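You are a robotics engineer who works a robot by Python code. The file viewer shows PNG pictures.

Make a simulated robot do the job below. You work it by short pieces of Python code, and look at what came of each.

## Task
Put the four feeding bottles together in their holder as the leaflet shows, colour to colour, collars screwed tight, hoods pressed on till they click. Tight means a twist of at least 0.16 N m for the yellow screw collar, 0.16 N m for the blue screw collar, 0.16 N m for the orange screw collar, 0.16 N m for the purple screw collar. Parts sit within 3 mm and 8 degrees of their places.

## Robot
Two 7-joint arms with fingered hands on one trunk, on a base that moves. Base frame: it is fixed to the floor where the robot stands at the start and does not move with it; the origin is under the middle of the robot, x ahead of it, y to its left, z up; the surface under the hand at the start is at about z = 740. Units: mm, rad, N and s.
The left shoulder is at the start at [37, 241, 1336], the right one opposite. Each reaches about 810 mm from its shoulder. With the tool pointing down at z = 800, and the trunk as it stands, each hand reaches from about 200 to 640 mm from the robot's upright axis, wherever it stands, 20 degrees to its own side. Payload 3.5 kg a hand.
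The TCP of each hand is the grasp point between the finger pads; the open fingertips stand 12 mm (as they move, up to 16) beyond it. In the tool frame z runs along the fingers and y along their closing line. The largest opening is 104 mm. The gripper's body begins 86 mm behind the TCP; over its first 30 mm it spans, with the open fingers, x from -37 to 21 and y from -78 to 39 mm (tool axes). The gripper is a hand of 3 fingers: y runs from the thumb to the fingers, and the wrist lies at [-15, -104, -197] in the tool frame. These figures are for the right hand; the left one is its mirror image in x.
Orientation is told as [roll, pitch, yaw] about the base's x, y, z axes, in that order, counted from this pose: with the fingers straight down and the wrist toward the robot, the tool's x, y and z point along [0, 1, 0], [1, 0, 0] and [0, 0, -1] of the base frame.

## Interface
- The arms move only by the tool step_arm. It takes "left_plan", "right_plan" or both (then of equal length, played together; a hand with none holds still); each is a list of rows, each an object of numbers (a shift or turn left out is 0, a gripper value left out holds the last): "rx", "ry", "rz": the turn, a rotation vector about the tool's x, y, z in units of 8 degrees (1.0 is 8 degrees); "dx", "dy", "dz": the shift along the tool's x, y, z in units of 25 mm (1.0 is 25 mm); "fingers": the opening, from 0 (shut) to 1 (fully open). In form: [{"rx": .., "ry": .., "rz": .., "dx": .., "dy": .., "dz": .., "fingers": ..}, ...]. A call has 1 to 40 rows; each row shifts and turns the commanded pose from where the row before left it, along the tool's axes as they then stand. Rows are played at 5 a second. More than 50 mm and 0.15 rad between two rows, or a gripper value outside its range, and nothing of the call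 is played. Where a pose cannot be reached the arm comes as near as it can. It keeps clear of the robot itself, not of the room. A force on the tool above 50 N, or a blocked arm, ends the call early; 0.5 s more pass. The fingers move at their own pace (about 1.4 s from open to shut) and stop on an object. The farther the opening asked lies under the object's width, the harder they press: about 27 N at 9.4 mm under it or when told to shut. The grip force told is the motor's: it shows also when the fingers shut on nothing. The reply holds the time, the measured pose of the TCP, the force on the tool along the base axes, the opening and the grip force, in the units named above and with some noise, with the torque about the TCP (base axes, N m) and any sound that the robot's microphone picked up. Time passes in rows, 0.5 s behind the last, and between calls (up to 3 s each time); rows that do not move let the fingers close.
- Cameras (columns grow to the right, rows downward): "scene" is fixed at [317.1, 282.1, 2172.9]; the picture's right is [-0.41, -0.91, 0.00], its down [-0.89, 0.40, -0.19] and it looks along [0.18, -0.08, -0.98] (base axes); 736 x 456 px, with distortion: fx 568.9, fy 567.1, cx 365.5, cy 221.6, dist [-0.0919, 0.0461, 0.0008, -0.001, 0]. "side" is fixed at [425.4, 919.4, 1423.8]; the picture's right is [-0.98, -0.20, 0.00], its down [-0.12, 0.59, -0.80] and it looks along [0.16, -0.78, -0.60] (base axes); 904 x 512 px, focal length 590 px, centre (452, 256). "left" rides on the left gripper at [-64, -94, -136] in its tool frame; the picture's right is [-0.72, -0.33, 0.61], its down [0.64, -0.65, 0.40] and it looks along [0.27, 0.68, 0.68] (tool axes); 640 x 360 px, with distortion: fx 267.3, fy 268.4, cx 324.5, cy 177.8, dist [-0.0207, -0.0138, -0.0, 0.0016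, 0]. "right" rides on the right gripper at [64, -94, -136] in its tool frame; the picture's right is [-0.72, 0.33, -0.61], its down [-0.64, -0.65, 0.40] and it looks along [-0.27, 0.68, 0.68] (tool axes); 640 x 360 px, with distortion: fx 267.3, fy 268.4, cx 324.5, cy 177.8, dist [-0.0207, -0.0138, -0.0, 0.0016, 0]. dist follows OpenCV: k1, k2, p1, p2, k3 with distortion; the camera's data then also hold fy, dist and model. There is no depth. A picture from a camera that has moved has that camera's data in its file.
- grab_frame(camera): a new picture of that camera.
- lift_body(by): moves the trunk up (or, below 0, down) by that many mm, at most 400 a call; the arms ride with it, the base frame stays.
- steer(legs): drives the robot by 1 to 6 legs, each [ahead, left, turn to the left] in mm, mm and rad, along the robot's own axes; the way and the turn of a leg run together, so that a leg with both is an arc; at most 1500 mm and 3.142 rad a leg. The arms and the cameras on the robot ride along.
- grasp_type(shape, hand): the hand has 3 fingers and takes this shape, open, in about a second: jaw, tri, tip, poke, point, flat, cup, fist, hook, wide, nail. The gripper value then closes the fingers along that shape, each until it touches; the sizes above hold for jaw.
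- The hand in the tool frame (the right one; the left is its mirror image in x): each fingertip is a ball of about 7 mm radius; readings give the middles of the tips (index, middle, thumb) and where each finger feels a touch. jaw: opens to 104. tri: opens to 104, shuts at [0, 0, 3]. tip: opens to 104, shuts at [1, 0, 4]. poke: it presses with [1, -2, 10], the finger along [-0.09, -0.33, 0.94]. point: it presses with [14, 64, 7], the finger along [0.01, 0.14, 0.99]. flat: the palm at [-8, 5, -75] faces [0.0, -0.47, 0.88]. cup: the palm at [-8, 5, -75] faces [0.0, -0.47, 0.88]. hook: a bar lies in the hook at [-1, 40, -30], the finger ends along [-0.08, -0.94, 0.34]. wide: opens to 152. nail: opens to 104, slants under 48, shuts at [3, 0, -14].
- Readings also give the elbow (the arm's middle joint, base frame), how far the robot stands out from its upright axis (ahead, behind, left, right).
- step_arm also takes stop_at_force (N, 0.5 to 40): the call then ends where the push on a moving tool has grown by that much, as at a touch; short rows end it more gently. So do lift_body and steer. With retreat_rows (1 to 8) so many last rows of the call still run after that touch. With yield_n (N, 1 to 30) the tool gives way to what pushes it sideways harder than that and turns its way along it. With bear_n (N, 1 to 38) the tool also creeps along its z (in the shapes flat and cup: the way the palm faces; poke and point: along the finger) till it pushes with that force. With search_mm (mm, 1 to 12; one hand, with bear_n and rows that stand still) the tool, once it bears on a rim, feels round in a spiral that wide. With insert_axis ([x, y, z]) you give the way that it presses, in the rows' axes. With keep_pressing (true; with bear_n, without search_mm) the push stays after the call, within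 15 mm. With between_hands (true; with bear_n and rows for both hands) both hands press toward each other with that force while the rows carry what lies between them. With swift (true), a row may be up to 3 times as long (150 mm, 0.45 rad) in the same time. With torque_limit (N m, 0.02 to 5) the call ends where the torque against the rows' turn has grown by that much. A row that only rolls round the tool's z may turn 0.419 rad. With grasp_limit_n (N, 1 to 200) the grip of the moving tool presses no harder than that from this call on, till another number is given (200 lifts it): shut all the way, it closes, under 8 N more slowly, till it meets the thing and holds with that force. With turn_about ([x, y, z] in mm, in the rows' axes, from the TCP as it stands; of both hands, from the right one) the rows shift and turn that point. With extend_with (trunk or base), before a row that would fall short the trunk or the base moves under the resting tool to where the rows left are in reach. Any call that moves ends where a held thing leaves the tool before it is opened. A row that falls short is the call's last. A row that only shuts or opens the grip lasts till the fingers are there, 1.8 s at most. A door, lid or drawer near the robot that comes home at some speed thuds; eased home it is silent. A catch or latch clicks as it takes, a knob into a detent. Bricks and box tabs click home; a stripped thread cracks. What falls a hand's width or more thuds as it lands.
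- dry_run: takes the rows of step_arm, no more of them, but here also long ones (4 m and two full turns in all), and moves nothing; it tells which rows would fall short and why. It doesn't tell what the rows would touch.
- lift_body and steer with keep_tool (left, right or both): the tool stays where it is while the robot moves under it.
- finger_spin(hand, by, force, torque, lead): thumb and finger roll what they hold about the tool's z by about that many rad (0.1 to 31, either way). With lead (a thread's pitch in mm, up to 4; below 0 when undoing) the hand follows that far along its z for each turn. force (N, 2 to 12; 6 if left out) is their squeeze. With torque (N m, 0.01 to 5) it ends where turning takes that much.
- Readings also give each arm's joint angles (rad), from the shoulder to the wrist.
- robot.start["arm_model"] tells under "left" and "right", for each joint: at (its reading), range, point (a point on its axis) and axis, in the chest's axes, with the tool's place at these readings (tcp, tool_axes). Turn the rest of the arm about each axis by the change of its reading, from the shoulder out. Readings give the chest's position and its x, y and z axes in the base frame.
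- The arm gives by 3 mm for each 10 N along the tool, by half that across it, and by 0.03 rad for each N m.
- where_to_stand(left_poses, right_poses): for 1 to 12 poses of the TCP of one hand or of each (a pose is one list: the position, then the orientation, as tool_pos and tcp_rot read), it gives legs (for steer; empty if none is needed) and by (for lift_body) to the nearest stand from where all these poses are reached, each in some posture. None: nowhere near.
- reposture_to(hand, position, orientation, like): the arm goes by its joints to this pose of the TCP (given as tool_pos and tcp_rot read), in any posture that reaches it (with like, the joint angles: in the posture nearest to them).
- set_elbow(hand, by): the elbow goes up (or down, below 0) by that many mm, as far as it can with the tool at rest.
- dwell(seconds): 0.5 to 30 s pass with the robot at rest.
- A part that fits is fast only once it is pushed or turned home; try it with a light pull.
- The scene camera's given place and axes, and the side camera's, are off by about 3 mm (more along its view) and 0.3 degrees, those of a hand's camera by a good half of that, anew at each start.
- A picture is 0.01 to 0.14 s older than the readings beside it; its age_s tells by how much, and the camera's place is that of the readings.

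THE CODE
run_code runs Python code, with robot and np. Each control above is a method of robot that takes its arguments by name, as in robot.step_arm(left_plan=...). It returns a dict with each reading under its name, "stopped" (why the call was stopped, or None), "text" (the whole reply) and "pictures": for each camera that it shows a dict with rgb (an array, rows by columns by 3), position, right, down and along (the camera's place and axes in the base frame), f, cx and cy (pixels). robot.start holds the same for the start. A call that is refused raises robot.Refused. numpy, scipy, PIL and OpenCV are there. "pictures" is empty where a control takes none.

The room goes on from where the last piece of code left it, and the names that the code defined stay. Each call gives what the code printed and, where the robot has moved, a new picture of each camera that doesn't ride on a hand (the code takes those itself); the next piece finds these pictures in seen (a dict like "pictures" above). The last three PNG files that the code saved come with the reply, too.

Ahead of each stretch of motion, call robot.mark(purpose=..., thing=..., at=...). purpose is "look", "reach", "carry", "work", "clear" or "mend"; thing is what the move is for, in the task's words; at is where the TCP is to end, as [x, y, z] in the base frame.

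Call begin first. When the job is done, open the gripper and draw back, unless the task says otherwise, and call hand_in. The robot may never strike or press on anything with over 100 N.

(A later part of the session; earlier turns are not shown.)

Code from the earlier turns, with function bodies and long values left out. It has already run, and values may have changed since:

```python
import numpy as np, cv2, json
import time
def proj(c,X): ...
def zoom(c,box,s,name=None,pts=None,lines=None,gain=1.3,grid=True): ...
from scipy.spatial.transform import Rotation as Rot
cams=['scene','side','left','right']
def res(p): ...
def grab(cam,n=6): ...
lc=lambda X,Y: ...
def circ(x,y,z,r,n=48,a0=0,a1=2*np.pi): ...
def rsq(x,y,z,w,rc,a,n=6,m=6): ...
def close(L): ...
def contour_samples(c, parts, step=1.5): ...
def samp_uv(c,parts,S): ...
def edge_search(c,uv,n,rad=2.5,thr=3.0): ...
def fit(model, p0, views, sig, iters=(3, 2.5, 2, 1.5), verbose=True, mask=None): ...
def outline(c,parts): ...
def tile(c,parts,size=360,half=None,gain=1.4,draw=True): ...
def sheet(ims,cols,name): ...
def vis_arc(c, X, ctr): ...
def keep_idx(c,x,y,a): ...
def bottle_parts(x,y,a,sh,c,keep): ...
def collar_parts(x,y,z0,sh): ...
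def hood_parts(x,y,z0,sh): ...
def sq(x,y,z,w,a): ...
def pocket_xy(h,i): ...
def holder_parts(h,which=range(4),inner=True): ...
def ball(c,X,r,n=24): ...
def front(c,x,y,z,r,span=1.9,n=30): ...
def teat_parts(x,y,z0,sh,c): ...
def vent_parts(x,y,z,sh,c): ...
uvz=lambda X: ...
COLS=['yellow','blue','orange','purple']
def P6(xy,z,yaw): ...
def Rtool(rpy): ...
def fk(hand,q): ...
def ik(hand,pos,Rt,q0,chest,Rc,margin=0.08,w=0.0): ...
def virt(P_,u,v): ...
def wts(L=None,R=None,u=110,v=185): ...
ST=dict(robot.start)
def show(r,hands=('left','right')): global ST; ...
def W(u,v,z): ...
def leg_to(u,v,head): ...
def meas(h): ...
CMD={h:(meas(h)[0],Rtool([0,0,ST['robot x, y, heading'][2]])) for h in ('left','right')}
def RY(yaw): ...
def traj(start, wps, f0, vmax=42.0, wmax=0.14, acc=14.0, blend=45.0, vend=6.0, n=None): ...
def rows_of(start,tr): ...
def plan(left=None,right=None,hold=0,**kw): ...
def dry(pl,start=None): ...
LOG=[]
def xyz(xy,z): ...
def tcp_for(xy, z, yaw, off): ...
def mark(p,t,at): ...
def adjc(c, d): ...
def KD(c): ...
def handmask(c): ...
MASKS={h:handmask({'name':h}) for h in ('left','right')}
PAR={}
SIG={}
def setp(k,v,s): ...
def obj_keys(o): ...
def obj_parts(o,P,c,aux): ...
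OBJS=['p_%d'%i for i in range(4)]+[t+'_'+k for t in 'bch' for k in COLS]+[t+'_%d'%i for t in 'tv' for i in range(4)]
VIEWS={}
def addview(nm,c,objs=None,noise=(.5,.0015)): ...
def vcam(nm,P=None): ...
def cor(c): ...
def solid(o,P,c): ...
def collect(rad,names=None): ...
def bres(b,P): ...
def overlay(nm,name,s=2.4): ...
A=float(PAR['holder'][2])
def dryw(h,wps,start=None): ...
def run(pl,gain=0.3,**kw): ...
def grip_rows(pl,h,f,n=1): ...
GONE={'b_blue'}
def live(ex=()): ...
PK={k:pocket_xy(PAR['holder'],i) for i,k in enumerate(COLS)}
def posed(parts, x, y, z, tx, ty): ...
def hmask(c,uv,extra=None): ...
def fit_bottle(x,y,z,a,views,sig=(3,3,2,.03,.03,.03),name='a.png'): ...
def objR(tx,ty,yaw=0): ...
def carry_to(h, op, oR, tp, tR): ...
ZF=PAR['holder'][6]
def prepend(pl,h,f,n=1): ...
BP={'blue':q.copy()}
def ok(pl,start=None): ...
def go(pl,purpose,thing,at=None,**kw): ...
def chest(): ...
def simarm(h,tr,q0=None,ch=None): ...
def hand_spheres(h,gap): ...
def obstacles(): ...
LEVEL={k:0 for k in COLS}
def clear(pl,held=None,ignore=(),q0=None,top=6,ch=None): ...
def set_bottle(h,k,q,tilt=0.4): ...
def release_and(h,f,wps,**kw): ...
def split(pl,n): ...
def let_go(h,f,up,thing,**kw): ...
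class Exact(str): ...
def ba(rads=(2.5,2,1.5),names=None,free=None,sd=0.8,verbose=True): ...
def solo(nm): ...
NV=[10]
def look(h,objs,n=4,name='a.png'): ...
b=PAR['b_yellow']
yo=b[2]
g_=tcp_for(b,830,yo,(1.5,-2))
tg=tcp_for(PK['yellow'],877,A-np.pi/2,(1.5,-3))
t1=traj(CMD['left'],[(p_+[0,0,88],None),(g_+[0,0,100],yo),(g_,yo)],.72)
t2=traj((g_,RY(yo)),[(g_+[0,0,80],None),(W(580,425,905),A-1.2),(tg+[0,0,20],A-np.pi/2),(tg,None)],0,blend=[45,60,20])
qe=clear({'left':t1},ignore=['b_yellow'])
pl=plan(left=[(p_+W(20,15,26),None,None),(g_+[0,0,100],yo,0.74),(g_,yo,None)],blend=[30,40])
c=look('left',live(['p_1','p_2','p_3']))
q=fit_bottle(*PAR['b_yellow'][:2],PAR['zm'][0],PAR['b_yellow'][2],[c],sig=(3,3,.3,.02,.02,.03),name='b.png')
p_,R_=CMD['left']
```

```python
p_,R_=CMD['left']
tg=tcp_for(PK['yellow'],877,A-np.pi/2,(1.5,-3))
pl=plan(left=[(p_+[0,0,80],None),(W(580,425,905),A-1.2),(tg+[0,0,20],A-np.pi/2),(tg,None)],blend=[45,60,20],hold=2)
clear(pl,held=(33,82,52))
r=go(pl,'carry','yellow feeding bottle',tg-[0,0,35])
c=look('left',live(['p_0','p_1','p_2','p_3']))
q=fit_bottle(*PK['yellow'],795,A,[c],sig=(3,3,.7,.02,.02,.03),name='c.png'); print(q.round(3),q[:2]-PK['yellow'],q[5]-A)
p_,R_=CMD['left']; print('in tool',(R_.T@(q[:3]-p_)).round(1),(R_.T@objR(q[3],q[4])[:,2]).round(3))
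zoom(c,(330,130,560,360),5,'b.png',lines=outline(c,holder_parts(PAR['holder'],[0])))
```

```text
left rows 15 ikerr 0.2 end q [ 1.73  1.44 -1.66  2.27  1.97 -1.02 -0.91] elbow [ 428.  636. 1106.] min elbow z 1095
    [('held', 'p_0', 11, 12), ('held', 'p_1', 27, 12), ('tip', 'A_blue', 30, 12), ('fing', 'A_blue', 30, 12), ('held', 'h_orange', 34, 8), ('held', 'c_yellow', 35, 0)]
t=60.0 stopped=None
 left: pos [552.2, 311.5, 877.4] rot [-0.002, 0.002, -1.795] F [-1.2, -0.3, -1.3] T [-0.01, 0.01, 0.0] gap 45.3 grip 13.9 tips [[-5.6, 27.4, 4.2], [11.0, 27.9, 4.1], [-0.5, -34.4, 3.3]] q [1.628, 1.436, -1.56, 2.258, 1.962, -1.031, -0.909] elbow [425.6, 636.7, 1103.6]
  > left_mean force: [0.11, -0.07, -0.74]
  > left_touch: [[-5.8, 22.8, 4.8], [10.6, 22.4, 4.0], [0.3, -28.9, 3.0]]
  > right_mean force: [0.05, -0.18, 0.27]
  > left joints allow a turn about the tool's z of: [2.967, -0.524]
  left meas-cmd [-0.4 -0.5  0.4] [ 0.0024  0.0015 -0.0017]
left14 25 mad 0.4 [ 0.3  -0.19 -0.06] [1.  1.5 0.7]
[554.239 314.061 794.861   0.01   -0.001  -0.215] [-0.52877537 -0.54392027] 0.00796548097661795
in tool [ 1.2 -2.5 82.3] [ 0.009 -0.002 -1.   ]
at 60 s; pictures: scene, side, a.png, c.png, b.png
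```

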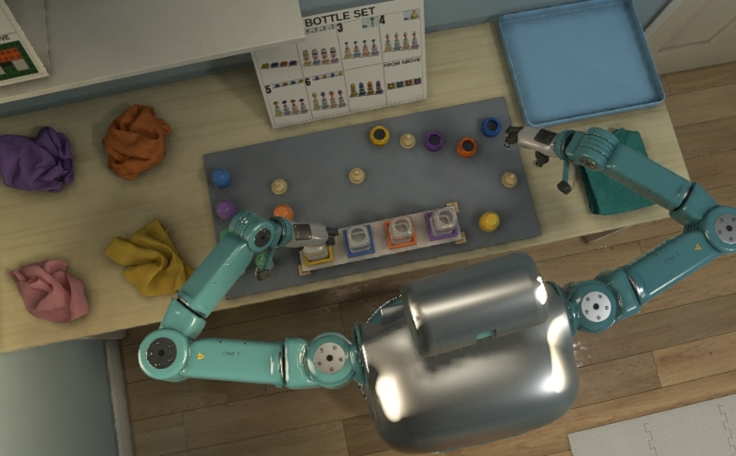

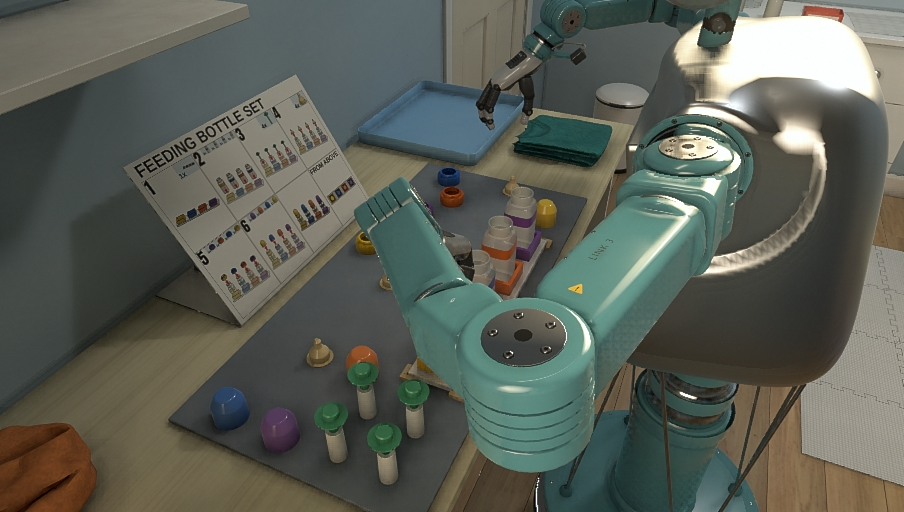

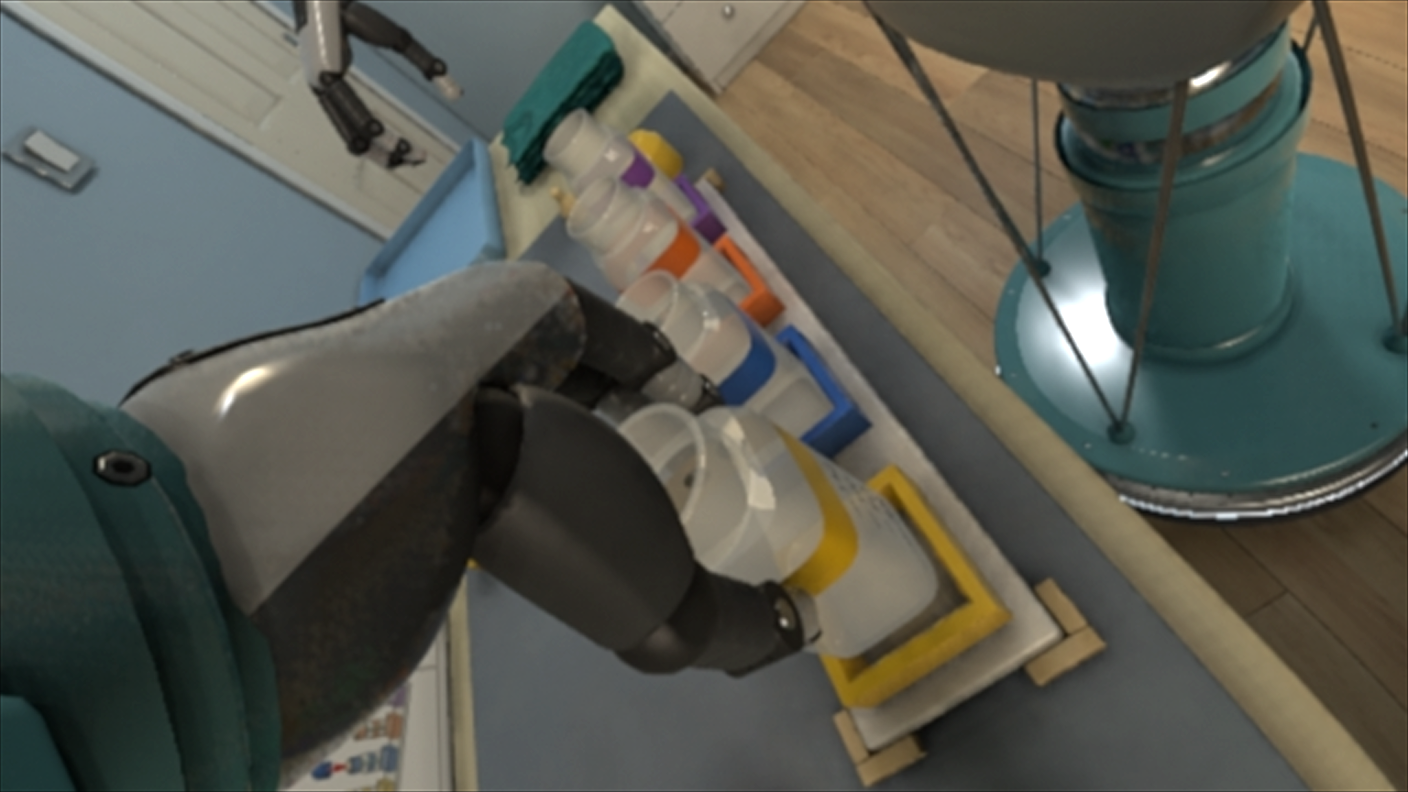

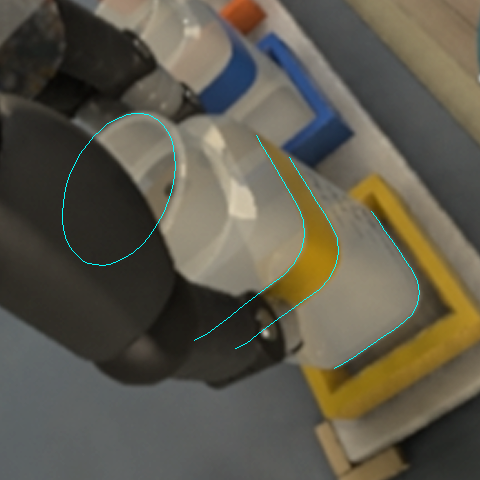

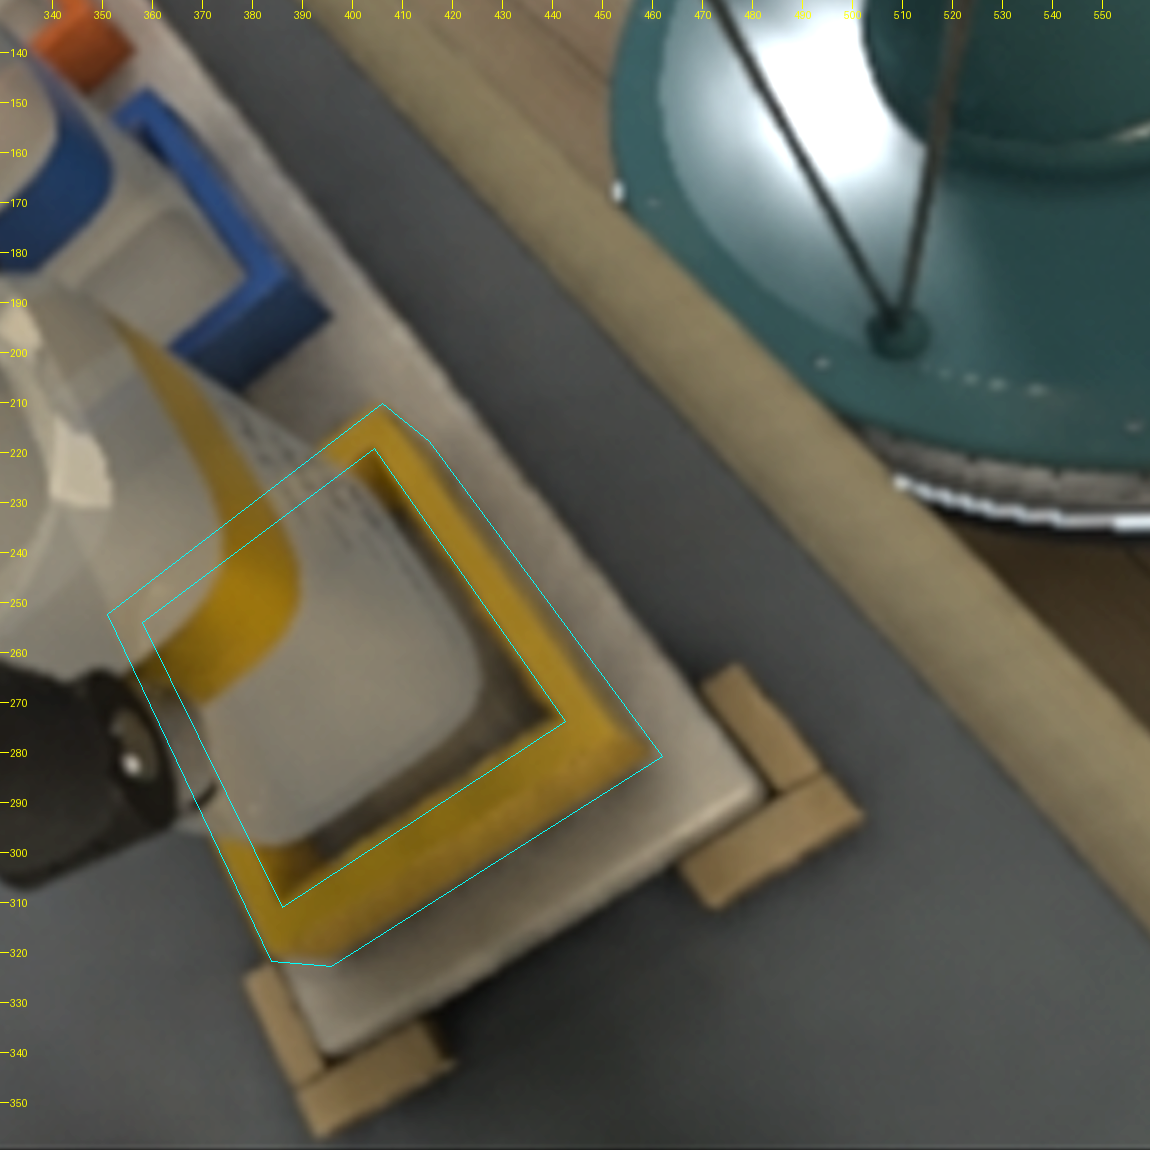

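```python
def set_bottle(h,k,q,tilt=0.4):
    p1,R1=carry_to(h,q[:3],objR(q[3]*tilt,q[4]*tilt,q[5]),xyz(PK[k],788),objR(0,0,A))
    pl=plan(**{h:[(p1,R1,None),(p1-[0,0,788-ZF+4.5],R1,None)]},vmax=5,acc=5,blend=2)
    r=go(pl,'carry',k+' feeding bottle',p1-[0,0,788-ZF],stop_at_force=3); print('expected',p1-[0,0,788-ZF]); return r
r=set_bottle('left','yellow',q)
```

```text
t=62.3 stopped=stopped in row 8 (left hand): the force on the tool changed by as much as was asked; the commanded pose now lies on the row's line, as far along as the tool got
 left: pos [553.2, 312.1, 841.2] rot [0.0, 0.001, -1.804] F [-0.1, -0.7, 1.7] T [-0.02, 0.0, 0.0] gap 45.3 grip 14.0 tips [[-5.6, 27.4, 4.2], [11.0, 27.9, 4.1], [-0.5, -34.4, 3.3]] q [1.541, 1.412, -1.6, 2.229, 1.902, -0.953, -0.963] elbow [436.8, 630.9, 1096.5]
  > left_touch: [[-5.5, 22.9, 4.3], [10.3, 23.1, 4.3], [-0.4, -29.2, 2.7]]
  > left joints allow a turn about the tool's z of: [3.142, -0.698]
  > stopped in row 8 (left hand): the force on the tool changed by as much as was asked; the commanded pose now lies on the row's line, as far along as the tool got
  left meas-cmd [ 0.5 -0.4  3.2] [ 0.0007  0.0033 -0.0022]
  CMD reset
expected [552.6922607  312.45330417 842.5121329 ]
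at 62 s; pictures: scene, side
```

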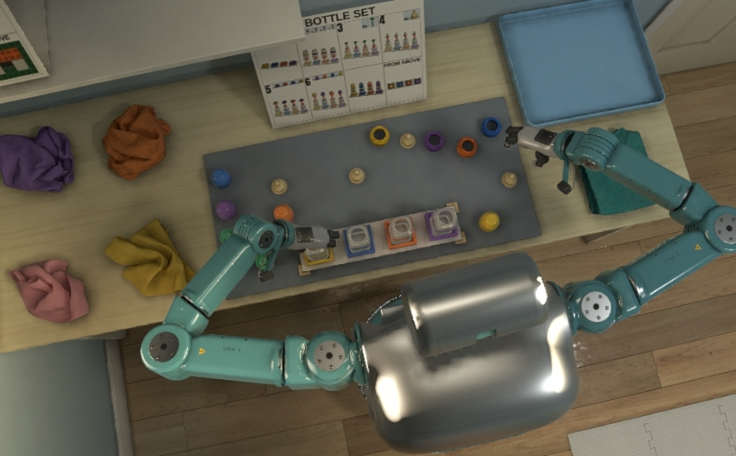

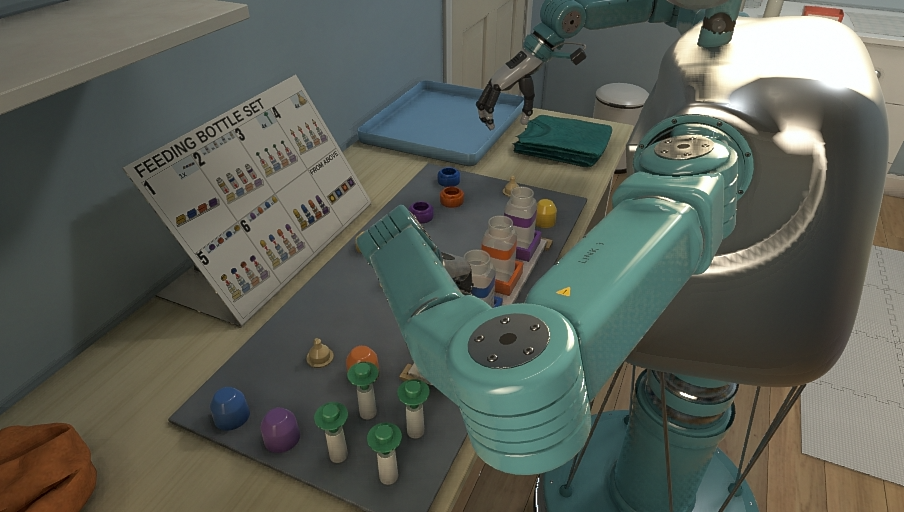

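```python
LEVEL['yellow']=1
r=let_go('left',0.72,64,'yellow feeding bottle')
cY=grab('left',4)
yv=A-1.35
g_=tcp_for(PAR['v_1'],870,yv,(2.3,0)); p_,R_=CMD['left']
pl=plan(left=[(p_+W(0,30,18),None,None),(g_+[0,0,40],yv,0.29),(g_,yv,None)],blend=[20,30],hold=2)
clear(pl)
dryw('left',[(g_+[0,0,40],yv),(g_-[0,0,30],yv),(g_+[0,0,120],yv),(xyz(PK['yellow'],990),yv),(xyz(PK['purple'],990),yv),(xyz(PK['purple'],895),yv)])
r=go(pl,'reach','vent insert',g_-[0,0,30])
C={n:grab(n,6) for n in cams}
zoom(C['left'],(0,0,640,360),2.2,'a.png',grid=False); zoom(C['left'],(300,170,440,310),8,'b.png')
```

```text
t=64.8 stopped=None
 left: pos [552.9, 312.6, 905.7] rot [0.0, 0.001, -1.804] F [-0.8, 0.2, 0.0] T [0.05, 0.02, -0.05] gap 75.5 grip 0.0 tips [[-6.2, 44.8, 4.5], [11.0, 43.2, 3.5], [0.2, -44.9, 3.1]] q [1.648, 1.442, -1.471, 2.267, 2.016, -1.108, -0.878] elbow [424.7, 639.8, 1107.4]
  > left joints allow a turn about the tool's z of: [2.967, -0.524]
  left meas-cmd [-0.3  0.5  0.5] [0. 0. 0.]
left rows 9 ikerr 0.1 end q [ 1.59  1.75 -1.57  2.07  2.12 -1.1  -1.23] elbow [ 338.  663. 1119.] min elbow z 1110
    [('tip', 'v_1', 19, 6), ('tip', 'A_yellow', 20, 1), ('fing', 'v_1', 35, 6), ('tip', 'v_3', 36, 6), ('thumb', 'v_1', 36, 6), ('fing', 'A_yellow', 36, 1)]
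every row is in reach
t=66.8 stopped=None
 left: pos [571.7, 443.3, 870.7] rot [0.005, 0.001, -1.569] F [0.3, -0.1, -0.1] T [-0.03, 0.03, -0.03] gap 31.6 grip 0.1 tips [[-6.0, 21.7, 4.8], [10.4, 21.8, 4.8], [0.9, -23.0, 2.6]] q [1.583, 1.761, -1.557, 2.08, 2.124, -1.103, -1.23] elbow [334.5, 661.5, 1117.1]
  > left_mean force: [-0.4, 0.21, -0.48]
  > right_mean force: [-0.17, -0.42, 0.3]
  > left joints allow a turn about the tool's z of: [2.618, -1.047]
  left meas-cmd [0.7 2.2 0.7] [ 0.001  -0.005   0.0035]
at 67 s; pictures: scene, side, a.png, b.png
```

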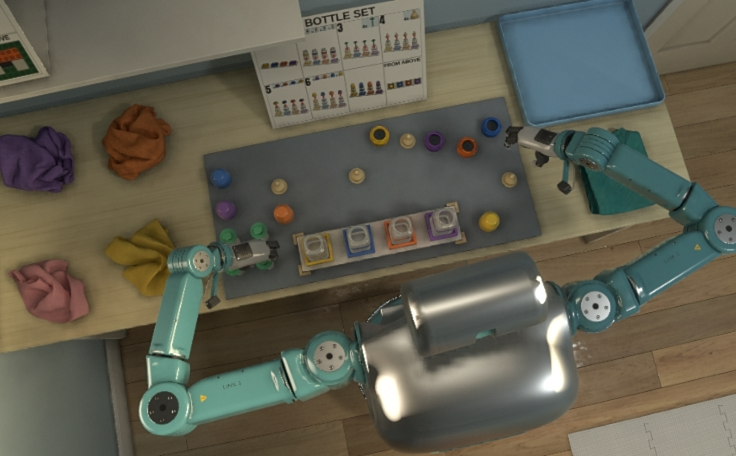

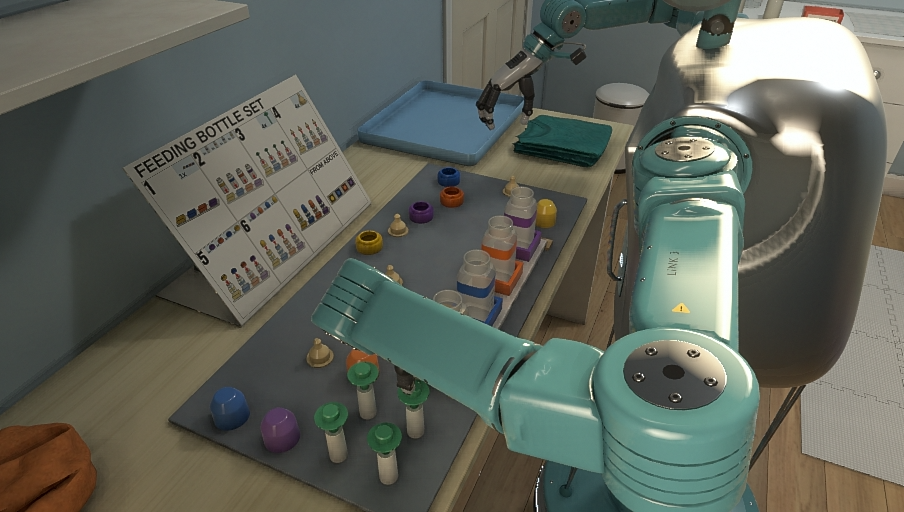

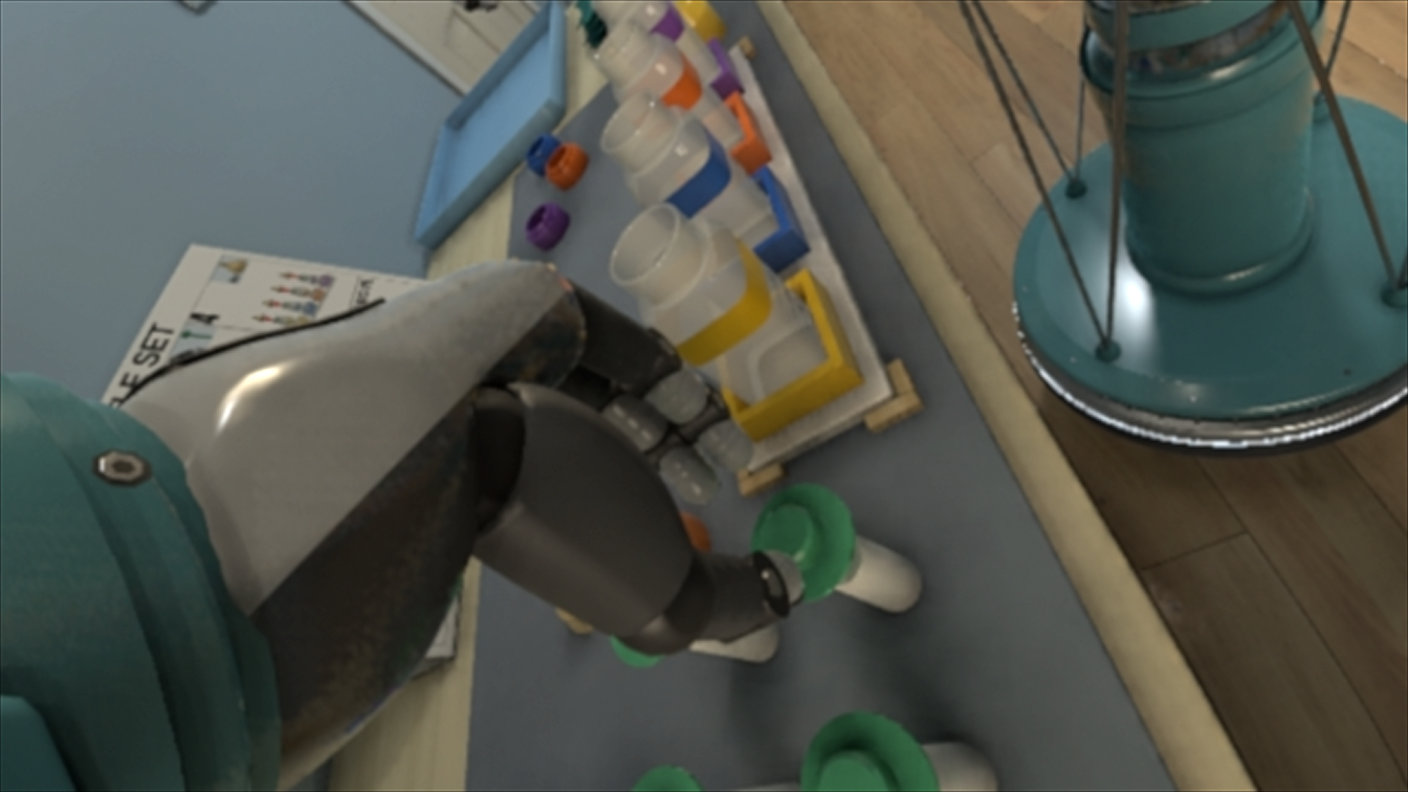

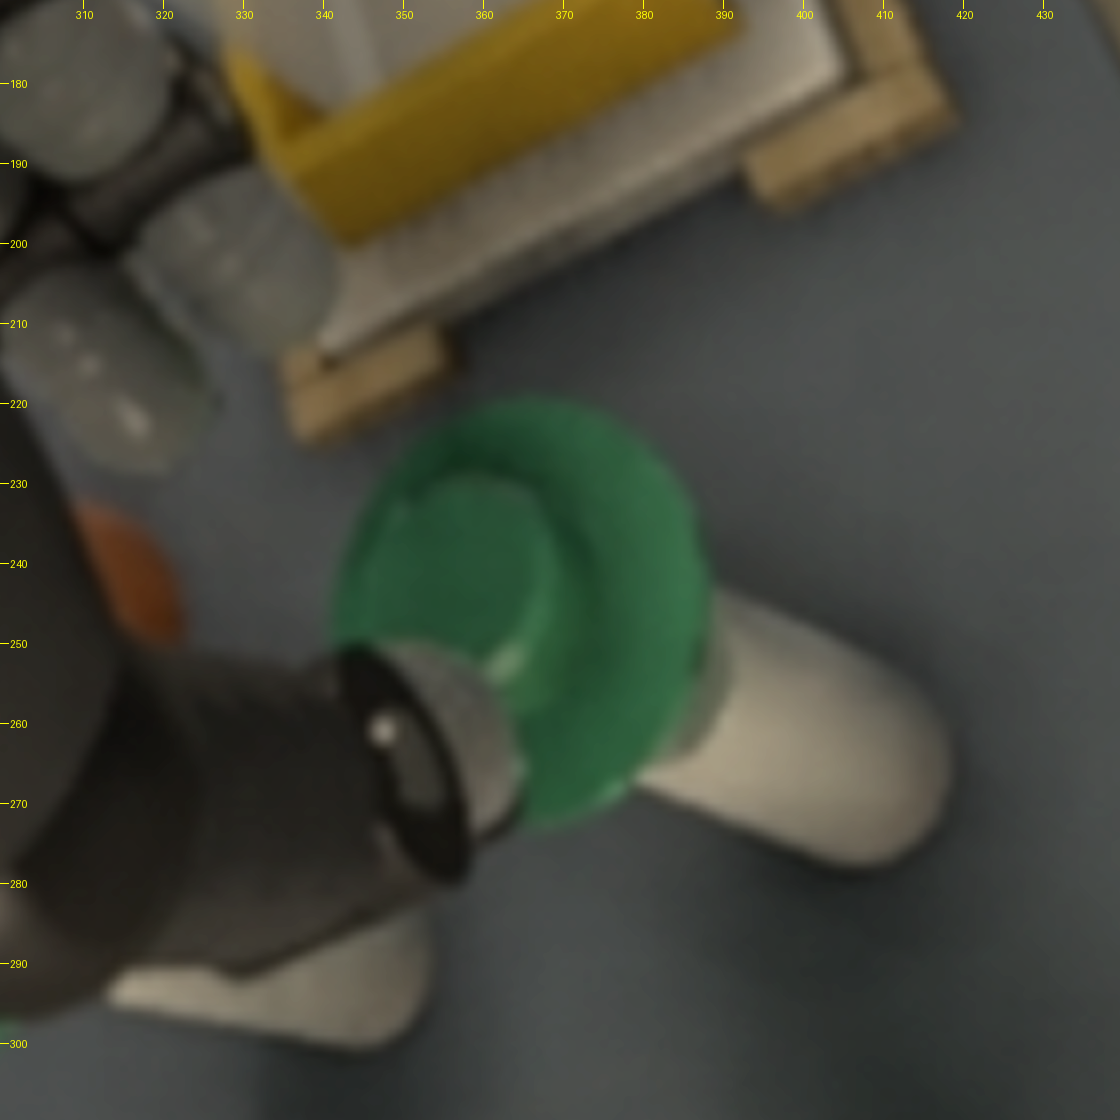

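```python
def fmask(c,h,tips):
    m=np.zeros((360,640),np.uint8)
    poly=np.array([(0,160),(70,160),(200,118),(250,114),(268,128),(275,180),(300,205),(318,255),(310,300),(280,305),(215,262),(135,360),(0,360)])
    if h=='right': poly=np.c_[649-poly[:,0]-2,poly[:,1]]
    cv2.fillPoly(m,[poly.astype(np.int32)],1)
    s=1 if h=='right' else -1
    cc=dict(position=np.array([64.*s,-94,-136]),right=np.array([-.7196,.3267*s,-.6128*s]),down=np.array([-.643*s,-.651,.4035]),along=np.array([-.2685*s,.6835,.679]),f=c['f'],fy=c['fy'],cx=c['cx'],cy=c['cy'],dist=c['dist'])
    cc=adjc(cc,PAR['cam_'+h])
    for i,t in enumerate(np.array(tips,float)):
        if i<2: ch=[(t,7.5),(t+[0,6,-14],8.5),(np.array([t[0]*1.2,max(t[1]+12,40),-35]),10),(np.array([t[0]*1.3,40,-62]),11)]
        else: ch=[(t,8),(t+[0,-4,-14],10),(np.array([0,t[1]*.6-24,-38]),12.5),(np.array([0,t[1]*.3-36,-62]),18)]
        for a,b in zip(ch[:-1],ch[1:]):
            uv=proj(cc,np.vstack([ball(cc,a[0],a[1]),ball(cc,b[0],b[1])])); cv2.fillPoly(m,[cv2.convexHull(np.round(uv).astype(np.int32))[:,0]],1)
    return m
def back(c,x,y,z,r,span=1.5,n=30):
    a=np.arctan2(c['position'][1]-y,c['position'][0]-x)+np.pi; return circ(x,y,z,r,n,a-span,a+span)
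def vent_parts(x,y,z,sh,c):
    R,hk,rk=sh
    return [('hull',np.vstack([circ(x,y,z,R),circ(x,y,z-1.5,R)])),('line',back(c,x,y,z+hk,rk-0.3,1.6)),('line',front(c,x,y,z,rk,1.3))]
setp('nsh',[20.2],1.5)
for k in COLS: setp('B_'+k,[*PK[k],A],[2,2,.03])
_op,_ok,_so=obj_parts,obj_keys,solid
def obj_keys(o): return [o,'bsh','nsh','holder'] if o[0]=='B' else _ok(o)
def obj_parts(o,P,c,aux):
    if o[0]!='B': return _op(o,P,c,aux)
    q=P[o]; s=P['bsh'].copy(); s[[2,3,4,6]]+=P['holder'][6]
    if 'keep' not in aux: aux['keep']=keep_idx(c,*q)
    pr=bottle_parts(*q,s,c,aux['keep'])[1:3]
    if aux.get('neck',True) and not P.get('_noneck',{}).get(o): pr.append(('line',back(c,q[0],q[1],s[4],P['nsh'][0],1.7)))
    return pr
def solid(o,P,c):
    if o[0]!='B': return _so(o,P,c)
    q=P[o]; z=P['holder'][6]; return np.vstack([rsq(q[0],q[1],z+24,53,12,q[2]),rsq(q[0],q[1],z+98,53,12,q[2]),circ(q[0],q[1],z+125,21)])
def collect(rad,names=None):
    blocks=[]
    for nm in names or VIEWS:
        c0,objs=VIEWS[nm]
        if '_f' not in c0: c0['_f']=cv2.GaussianBlur(c0['rgb'].astype(np.float32),(0,0),0.5)
        c=vcam(nm); h,w=c['rgb'].shape[:2]; info={}
        for o in objs:
            X=solid(o,PAR,c); d=(X-c['position'])@c['along']/np.linalg.norm(X-c['position'],axis=1)
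            if d.min()<0.5: continue
            uv=proj(c,X); info[o]=(np.linalg.norm((X.mean(0)-c['position'])[:2])-(5 if o[0]=='B' else 0),cv2.convexHull(uv.astype(np.float32))[:,0])
        for o in info:
            m=c0['mask'].copy() if 'mask' in c0 else MASKS[c['name']].copy() if c['name'] in MASKS else np.zeros((h,w),np.uint8)
            for o2 in info:
                if o2!=o and (info[o2][0]<info[o][0] or o2[0]=='b' or (o2[0]=='B' and o[0]!='B')) and not (o2[0]=='p' and o[0]=='B'): cv2.fillPoly(m,[np.round(info[o2][1]).astype(np.int32)],1)
            m=cv2.dilate(m,np.ones((5,5),np.uint8))
            aux={}; parts=obj_parts(o,PAR,c,aux); S=contour_samples(c,parts,step=2.5)
            if len(S)<5 or len(S)>2000: continue
            uv,n=samp_uv(c,parts,S); q,ok_=edge_search(c,uv,n,rad,thr=4)
            ok_&=m[np.clip(uv[:,1].round().astype(int),0,h-1),np.clip(uv[:,0].round().astype(int),0,w-1)]==0
            if ok_.sum()>8: blocks.append((nm,o,aux,[s for s,k in zip(S,ok_) if k],q[ok_],n[ok_]))
    return blocks
OBJS+=['B_'+k for k in COLS]
def polymask(c,polys):
    m=np.zeros(c['rgb'].shape[:2],np.uint8)
    for p_ in polys: cv2.fillPoly(m,[np.array(p_,np.int32)],1)
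    return m
C['left']['mask']=fmask(C['left'],'left',ST['left_fingertips']); cY['mask']=fmask(cY,'left',LOG[-2]['left_fingertips'])
C['side']['mask']=polymask(C['side'],[[(305,320),(345,252),(530,335),(620,300),(620,0),(904,0),(904,512),(500,460),(420,395),(390,395),(385,360)]])
C['scene']['mask']=polymask(C['scene'],[[(130,456),(160,240),(285,232),(285,275),(225,285),(230,456)],[(500,115),(736,115),(736,250),(560,200),(500,150)]])
addview('leftV',C['left'],live()); addview('leftY',cY,live()); addview('sideV',C['side'],live()); addview('sceneV',C['scene'],live())
C['right']['mask']=fmask(C['right'],'right',ST['right_fingertips']); addview('rightV',C['right'],live())
VIEWS['right6']=(VIEWS['right6'][0],VIEWS['right6'][1]+['B_blue','p_1'])
VIEWS['left9']=(VIEWS['left9'][0],VIEWS['left9'][1]+['B_orange','p_2','B_blue','p_1'])
VIEWS['left12']=(VIEWS['left12'][0],VIEWS['left12'][1]+['B_orange','p_2','B_purple','p_3'])
VIEWS['left7']=(VIEWS['left7'][0],VIEWS['left7'][1]+['B_blue','p_1'])
VIEWS['left14']=(VIEWS['left14'][0],VIEWS['left14'][1]+['B_blue','p_1','B_orange','p_2','B_purple','p_3'])
for nm in VIEWS:
    if VIEWS[nm][1] is OBJS: VIEWS[nm]=(VIEWS[nm][0],[o for o in OBJS if o[0]!='B'])
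    if nm[:4] in('left','righ'): SIG['n_'+nm]=(np.zeros(6),np.array([.6]*3+[.0016]*3))
t=time.time(); SD=ba((2.5,2,1.5)); print(time.time()-t)
for k in PAR:
    if not k.startswith('n_') and k[:2]!='b_': print(k,PAR[k].round(4 if k.startswith('cam') else 2),SD[k].round(4 if k.startswith('cam') else 2))
PK={k:pocket_xy(PAR['holder'],i) for i,k in enumerate(COLS)}; ZF=PAR['holder'][6]
for k in COLS: print(k,(PAR['B_'+k][:2]-PK[k]).round(2))
overlay('leftV','a.png'); overlay('leftY','b.png')
im=C['left']['rgb'].copy(); im[C['left']['mask']>0,0]=160; zoom(im,(0,0,640,360),2,'c.png',grid=False)
```

```text
scene0 928 mad 0.19 [0. 0. 0.] [-0.  0. -0.]
side0 1172 mad 0.17 [ 0.  0. -0.] [-0.  0. -0.]
left0 861 mad 0.17 [ 0.36 -0.06  0.15] [-1.4  1.  -2.4]
right0 955 mad 0.2 [-0.1  -0.04  0.01] [-1.  -0.7  2.1]
left1 1006 mad 0.19 [ 0.34 -0.46  0.36] [ 1.3  0.9 -0.5]
right1 941 mad 0.2 [0.23 0.66 0.47] [-0.9  0.1 -0.8]
left2 1088 mad 0.18 [0.47 0.16 0.32] [-0.   0.1  0.1]
right2 596 mad 0.19 [-0.21 -1.   -0.05] [ 0.9 -0.   1.4]
left3 1072 mad 0.17 [0.47 0.13 0.31] [-0.1 -0.1 -0. ]
right3 609 mad 0.19 [ 0.36 -0.25  0.44] [ 1.5  0.3 -0.8]
right4 353 mad 0.21 [ 0.48  0.04 -0.  ] [ 0.8  1.1 -1.3]
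right5 679 mad 0.24 [ 0.17 -0.31  0.29] [ 0.1  0.9 -0.7]
left5 731 mad 0.19 [0.55 0.19 0.33] [ 0.2 -0.2  0.1]
right6 977 mad 0.19 [-0.41  0.9  -0.74] [-1.  -0.7 -0.5]
left7 330 mad 0.21 [-0.72 -0.31 -0.32] [ 0.9 -0.9  0.3]
left8 191 mad 0.24 [-0.03 -0.32 -0.11] [ 0.4 -0.4 -0.4]
left9 444 mad 0.21 [ 0.57 -0.55  0.65] [-0.   0.7 -0.4]
left10 204 mad 0.22 [-0.37  1.15 -0.07] [-2.  -0.2  0.1]
left11 118 mad 0.16 [ 0.22 -0.12 -0.62] [-0.3  0.3  0.6]
left12 350 mad 0.15 [-0.03 -0.6  -0.59] [-0.1 -0.9 -1. ]
left13 330 mad 0.24 [-0.97  0.04  0.18] [2.2 0.3 0.6]
left14 186 mad 0.21 [ 0.71 -0.04 -0.69] [ 0.7  1.2 -0.1]
leftV 465 mad 0.2 [-0.47  0.87  0.06] [-1.  -0.9  1.5]
leftY 402 mad 0.18 [-1.04 -0.11 -0.05] [ 0.  -1.   0.7]
sideV 683 mad 0.18 [-0. -0.  0.] [ 0. -0.  0.]
sceneV 537 mad 0.19 [-0. -0. -0.] [ 0. -0.  0.]
rightV 615 mad 0.21 [-0.22  0.26 -0.2 ] [-0.1  0.  -0. ]
73.31410813331604
cam_scene [ 0.255   2.0873  0.3589 -0.0014 -0.0049  0.0004] [1.7418 1.7916 1.378  0.0013 0.0012 0.0008]
cam_side [1.1287 0.453  0.6804 0.0012 0.0011 0.0004] [0.7449 0.9686 0.9274 0.0006 0.0008 0.0007]
cam_left [ 0.3375 -0.3051 -1.431   0.0015 -0.     -0.0018] [0.6589 0.492  0.7465 0.0007 0.0007 0.0007]
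cam_right [ 1.9518  1.5517  3.564   0.001   0.0022 -0.0015] [0.6928 0.5533 0.7813 0.0008 0.0008 0.0008]
holder [520.08 160.41  -0.22 105.03  69.37 783.67 760.23  57.05] [0.3  0.29 0.   0.08 0.07 1.05 1.05 0.06]
zm [748.27] [1.07]
bsh [ 52.33  12.38  66.05  85.24 122.69  19.16   3.63  52.27] [0.12 0.14 0.13 0.13 0.15 0.06 0.19 0.18]
csh [25.35  3.06 19.81 20.06 26.64 15.73] [0.06 0.2  0.24 0.17 0.11 0.05]
hsh [23.72 30.44 22.82 14.65 44.49] [0.07 0.36 0.09 0.48 0.58]
tsh [20.43 35.89  4.85] [0.06 0.17 0.07]
vsh [20.55 10.78  9.21] [0.05 0.37 0.14]
vz [829.56] [1.05]
c_yellow [766.26  48.02] [0.41 0.38]
h_yellow [ 443.47 -110.73] [0.42 0.42]
c_blue [ 668.39 -230.59] [0.53 0.52]
h_blue [830.14 468.4 ] [0.44 0.42]
c_orange [ 644.2 -147.7] [0.46 0.45]
h_orange [675.55 356.59] [0.33 0.32]
c_purple [694.23 -75.43] [0.44 0.43]
h_purple [746.95 487.01] [0.41 0.4 ]
t_0 [751.73 339.81] [0.36 0.35]
v_0 [646.45 424.14] [0.32 0.32]
t_1 [694.95 144.72] [0.35 0.33]
v_1 [573.24 440.71] [0.33 0.33]
t_2 [727.44 -16.69] [0.43 0.41]
v_2 [662.99 497.25] [0.39 0.37]
t_3 [ 522.26 -212.66] [0.51 0.5 ]
v_3 [589.76 514.02] [0.36 0.36]
nsh [19.58] [0.11]
B_yellow [554.94 314.84  -0.23] [0.31 0.31 0.01]
B_blue [531.56 211.98  -0.21] [0.3  0.3  0.01]
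B_orange [509.68 109.68  -0.22] [0.33 0.33 0.01]
B_purple [485.07   7.63  -0.22] [0.37 0.36 0.01]
yellow [0.21 0.74]
blue [-0.07  0.34]
orange [1.15 0.49]
purple [-0.37  0.91]
at 67 s; pictures: a.png, b.png, c.png
```

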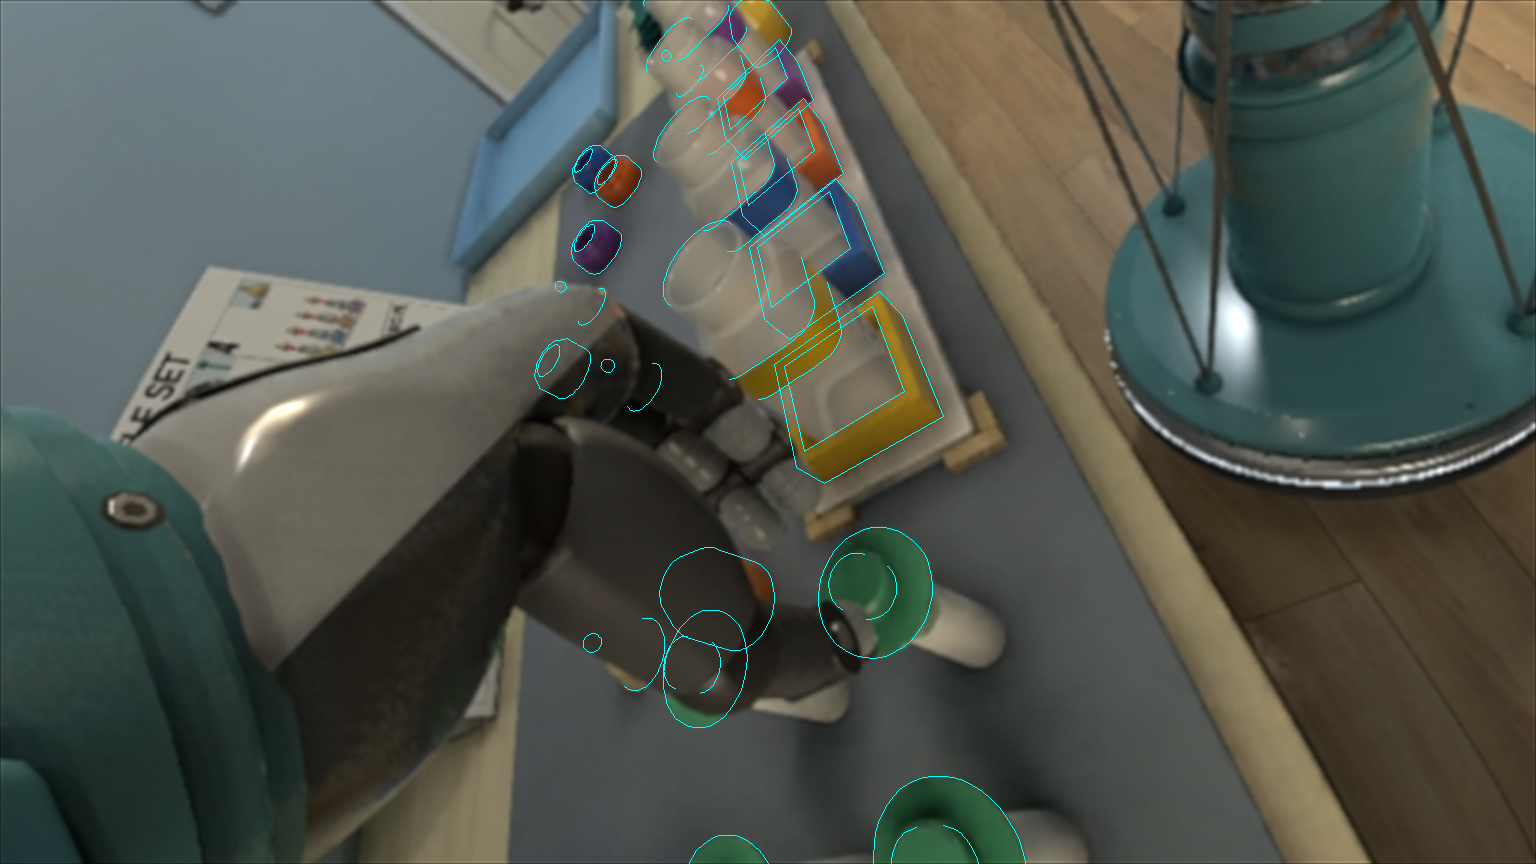

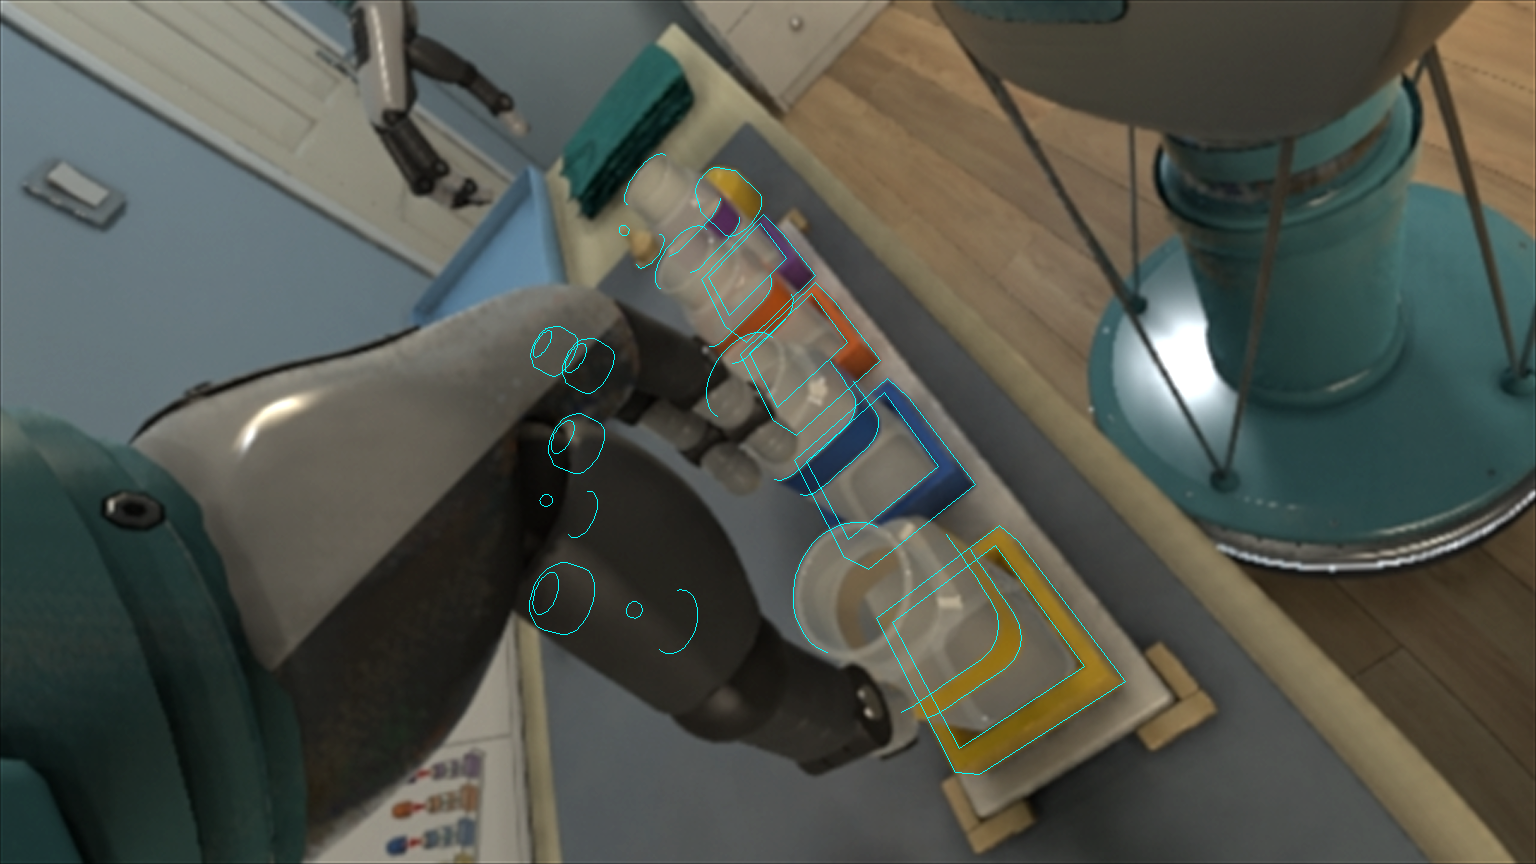

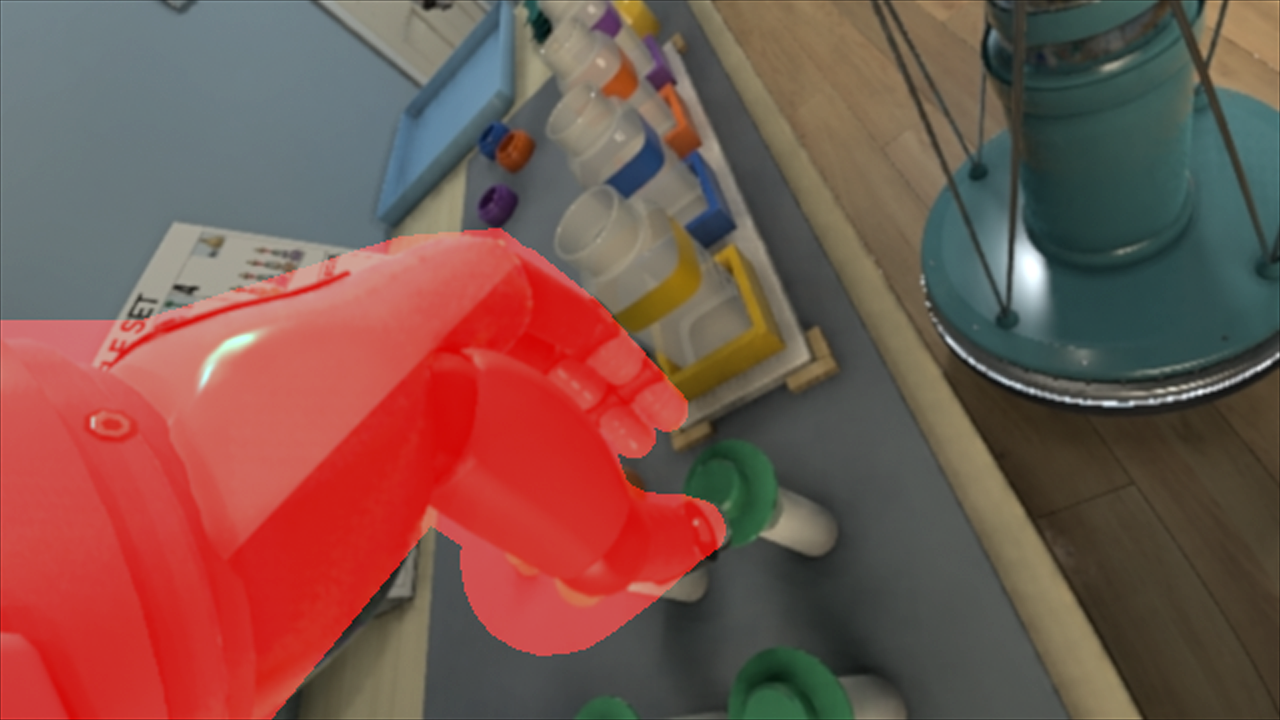

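```python
def cam_in_tool(h):
    s=1 if h=='right' else -1
    al=np.array([-.2684*s,.6834,.6789]); rt=np.array([-.7194,.3267*s,-.613*s]); al/=np.linalg.norm(al); rt-=al*(rt@al); rt/=np.linalg.norm(rt)
    return np.array([63.9*s,-94.2,-136.3]),np.array([rt,np.cross(al,rt),al]).T
def tool_from_view(nm):
    c=VIEWS[nm][0]; c2=adjc(c,PAR['n_'+nm]); pc,Bc=cam_in_tool(c['name']); B=np.array([c2['right'],c2['down'],c2['along']]).T
    R=B@Bc.T; return c2['position']-R@pc,R
def sync(h,nm,w=0.7):
    p,R=tool_from_view(nm); p0,R0_=CMD[h]; d=Rot.from_matrix(R@R0_.T).as_rotvec()
    print('view-cmd',(p-p0).round(2),d.round(4)); CMD[h]=(p0+w*(p-p0),Rot.from_rotvec(w*d).as_matrix()@R0_)
sync('left','leftV')
g_=tcp_for(PAR['v_1'],840.3,yv,(2.3,0))
pl=plan(left=[(g_+[0,0,12],yv,None),(g_,yv,None)],vmax=5,acc=5,blend=3)
r=go(pl,'reach','vent insert',stop_at_force=1.5)
c=grab('left',4); zoom(c,(270,160,430,320),7,'a.png',gain=1.8)
```

```text
view-cmd [-0.21  0.57 -0.33] [ 0.0004 -0.0054  0.0003]
t=68.6 stopped=None
 left: pos [570.4, 439.4, 840.9] rot [-0.005, -0.003, -1.571] F [0.1, -0.2, 1.3] T [0.0, -0.01, 0.0] gap 31.7 grip 0.0 tips [[-6.0, 21.7, 4.8], [10.4, 21.8, 4.8], [0.5, -23.5, 2.8]] q [1.531, 1.73, -1.614, 2.054, 2.115, -1.021, -1.281] elbow [341.0, 662.9, 1117.1]
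  > left_touch: [-, [10.1, 18.4, 9.4], [0.7, -21.4, 8.8]]
  > left joints allow a turn about the tool's z of: [2.618, -1.222]
  left meas-cmd [-0.5 -1.3  0.6] [-0.003   0.005   0.0015]
at 69 s; pictures: scene, side, a.png
```

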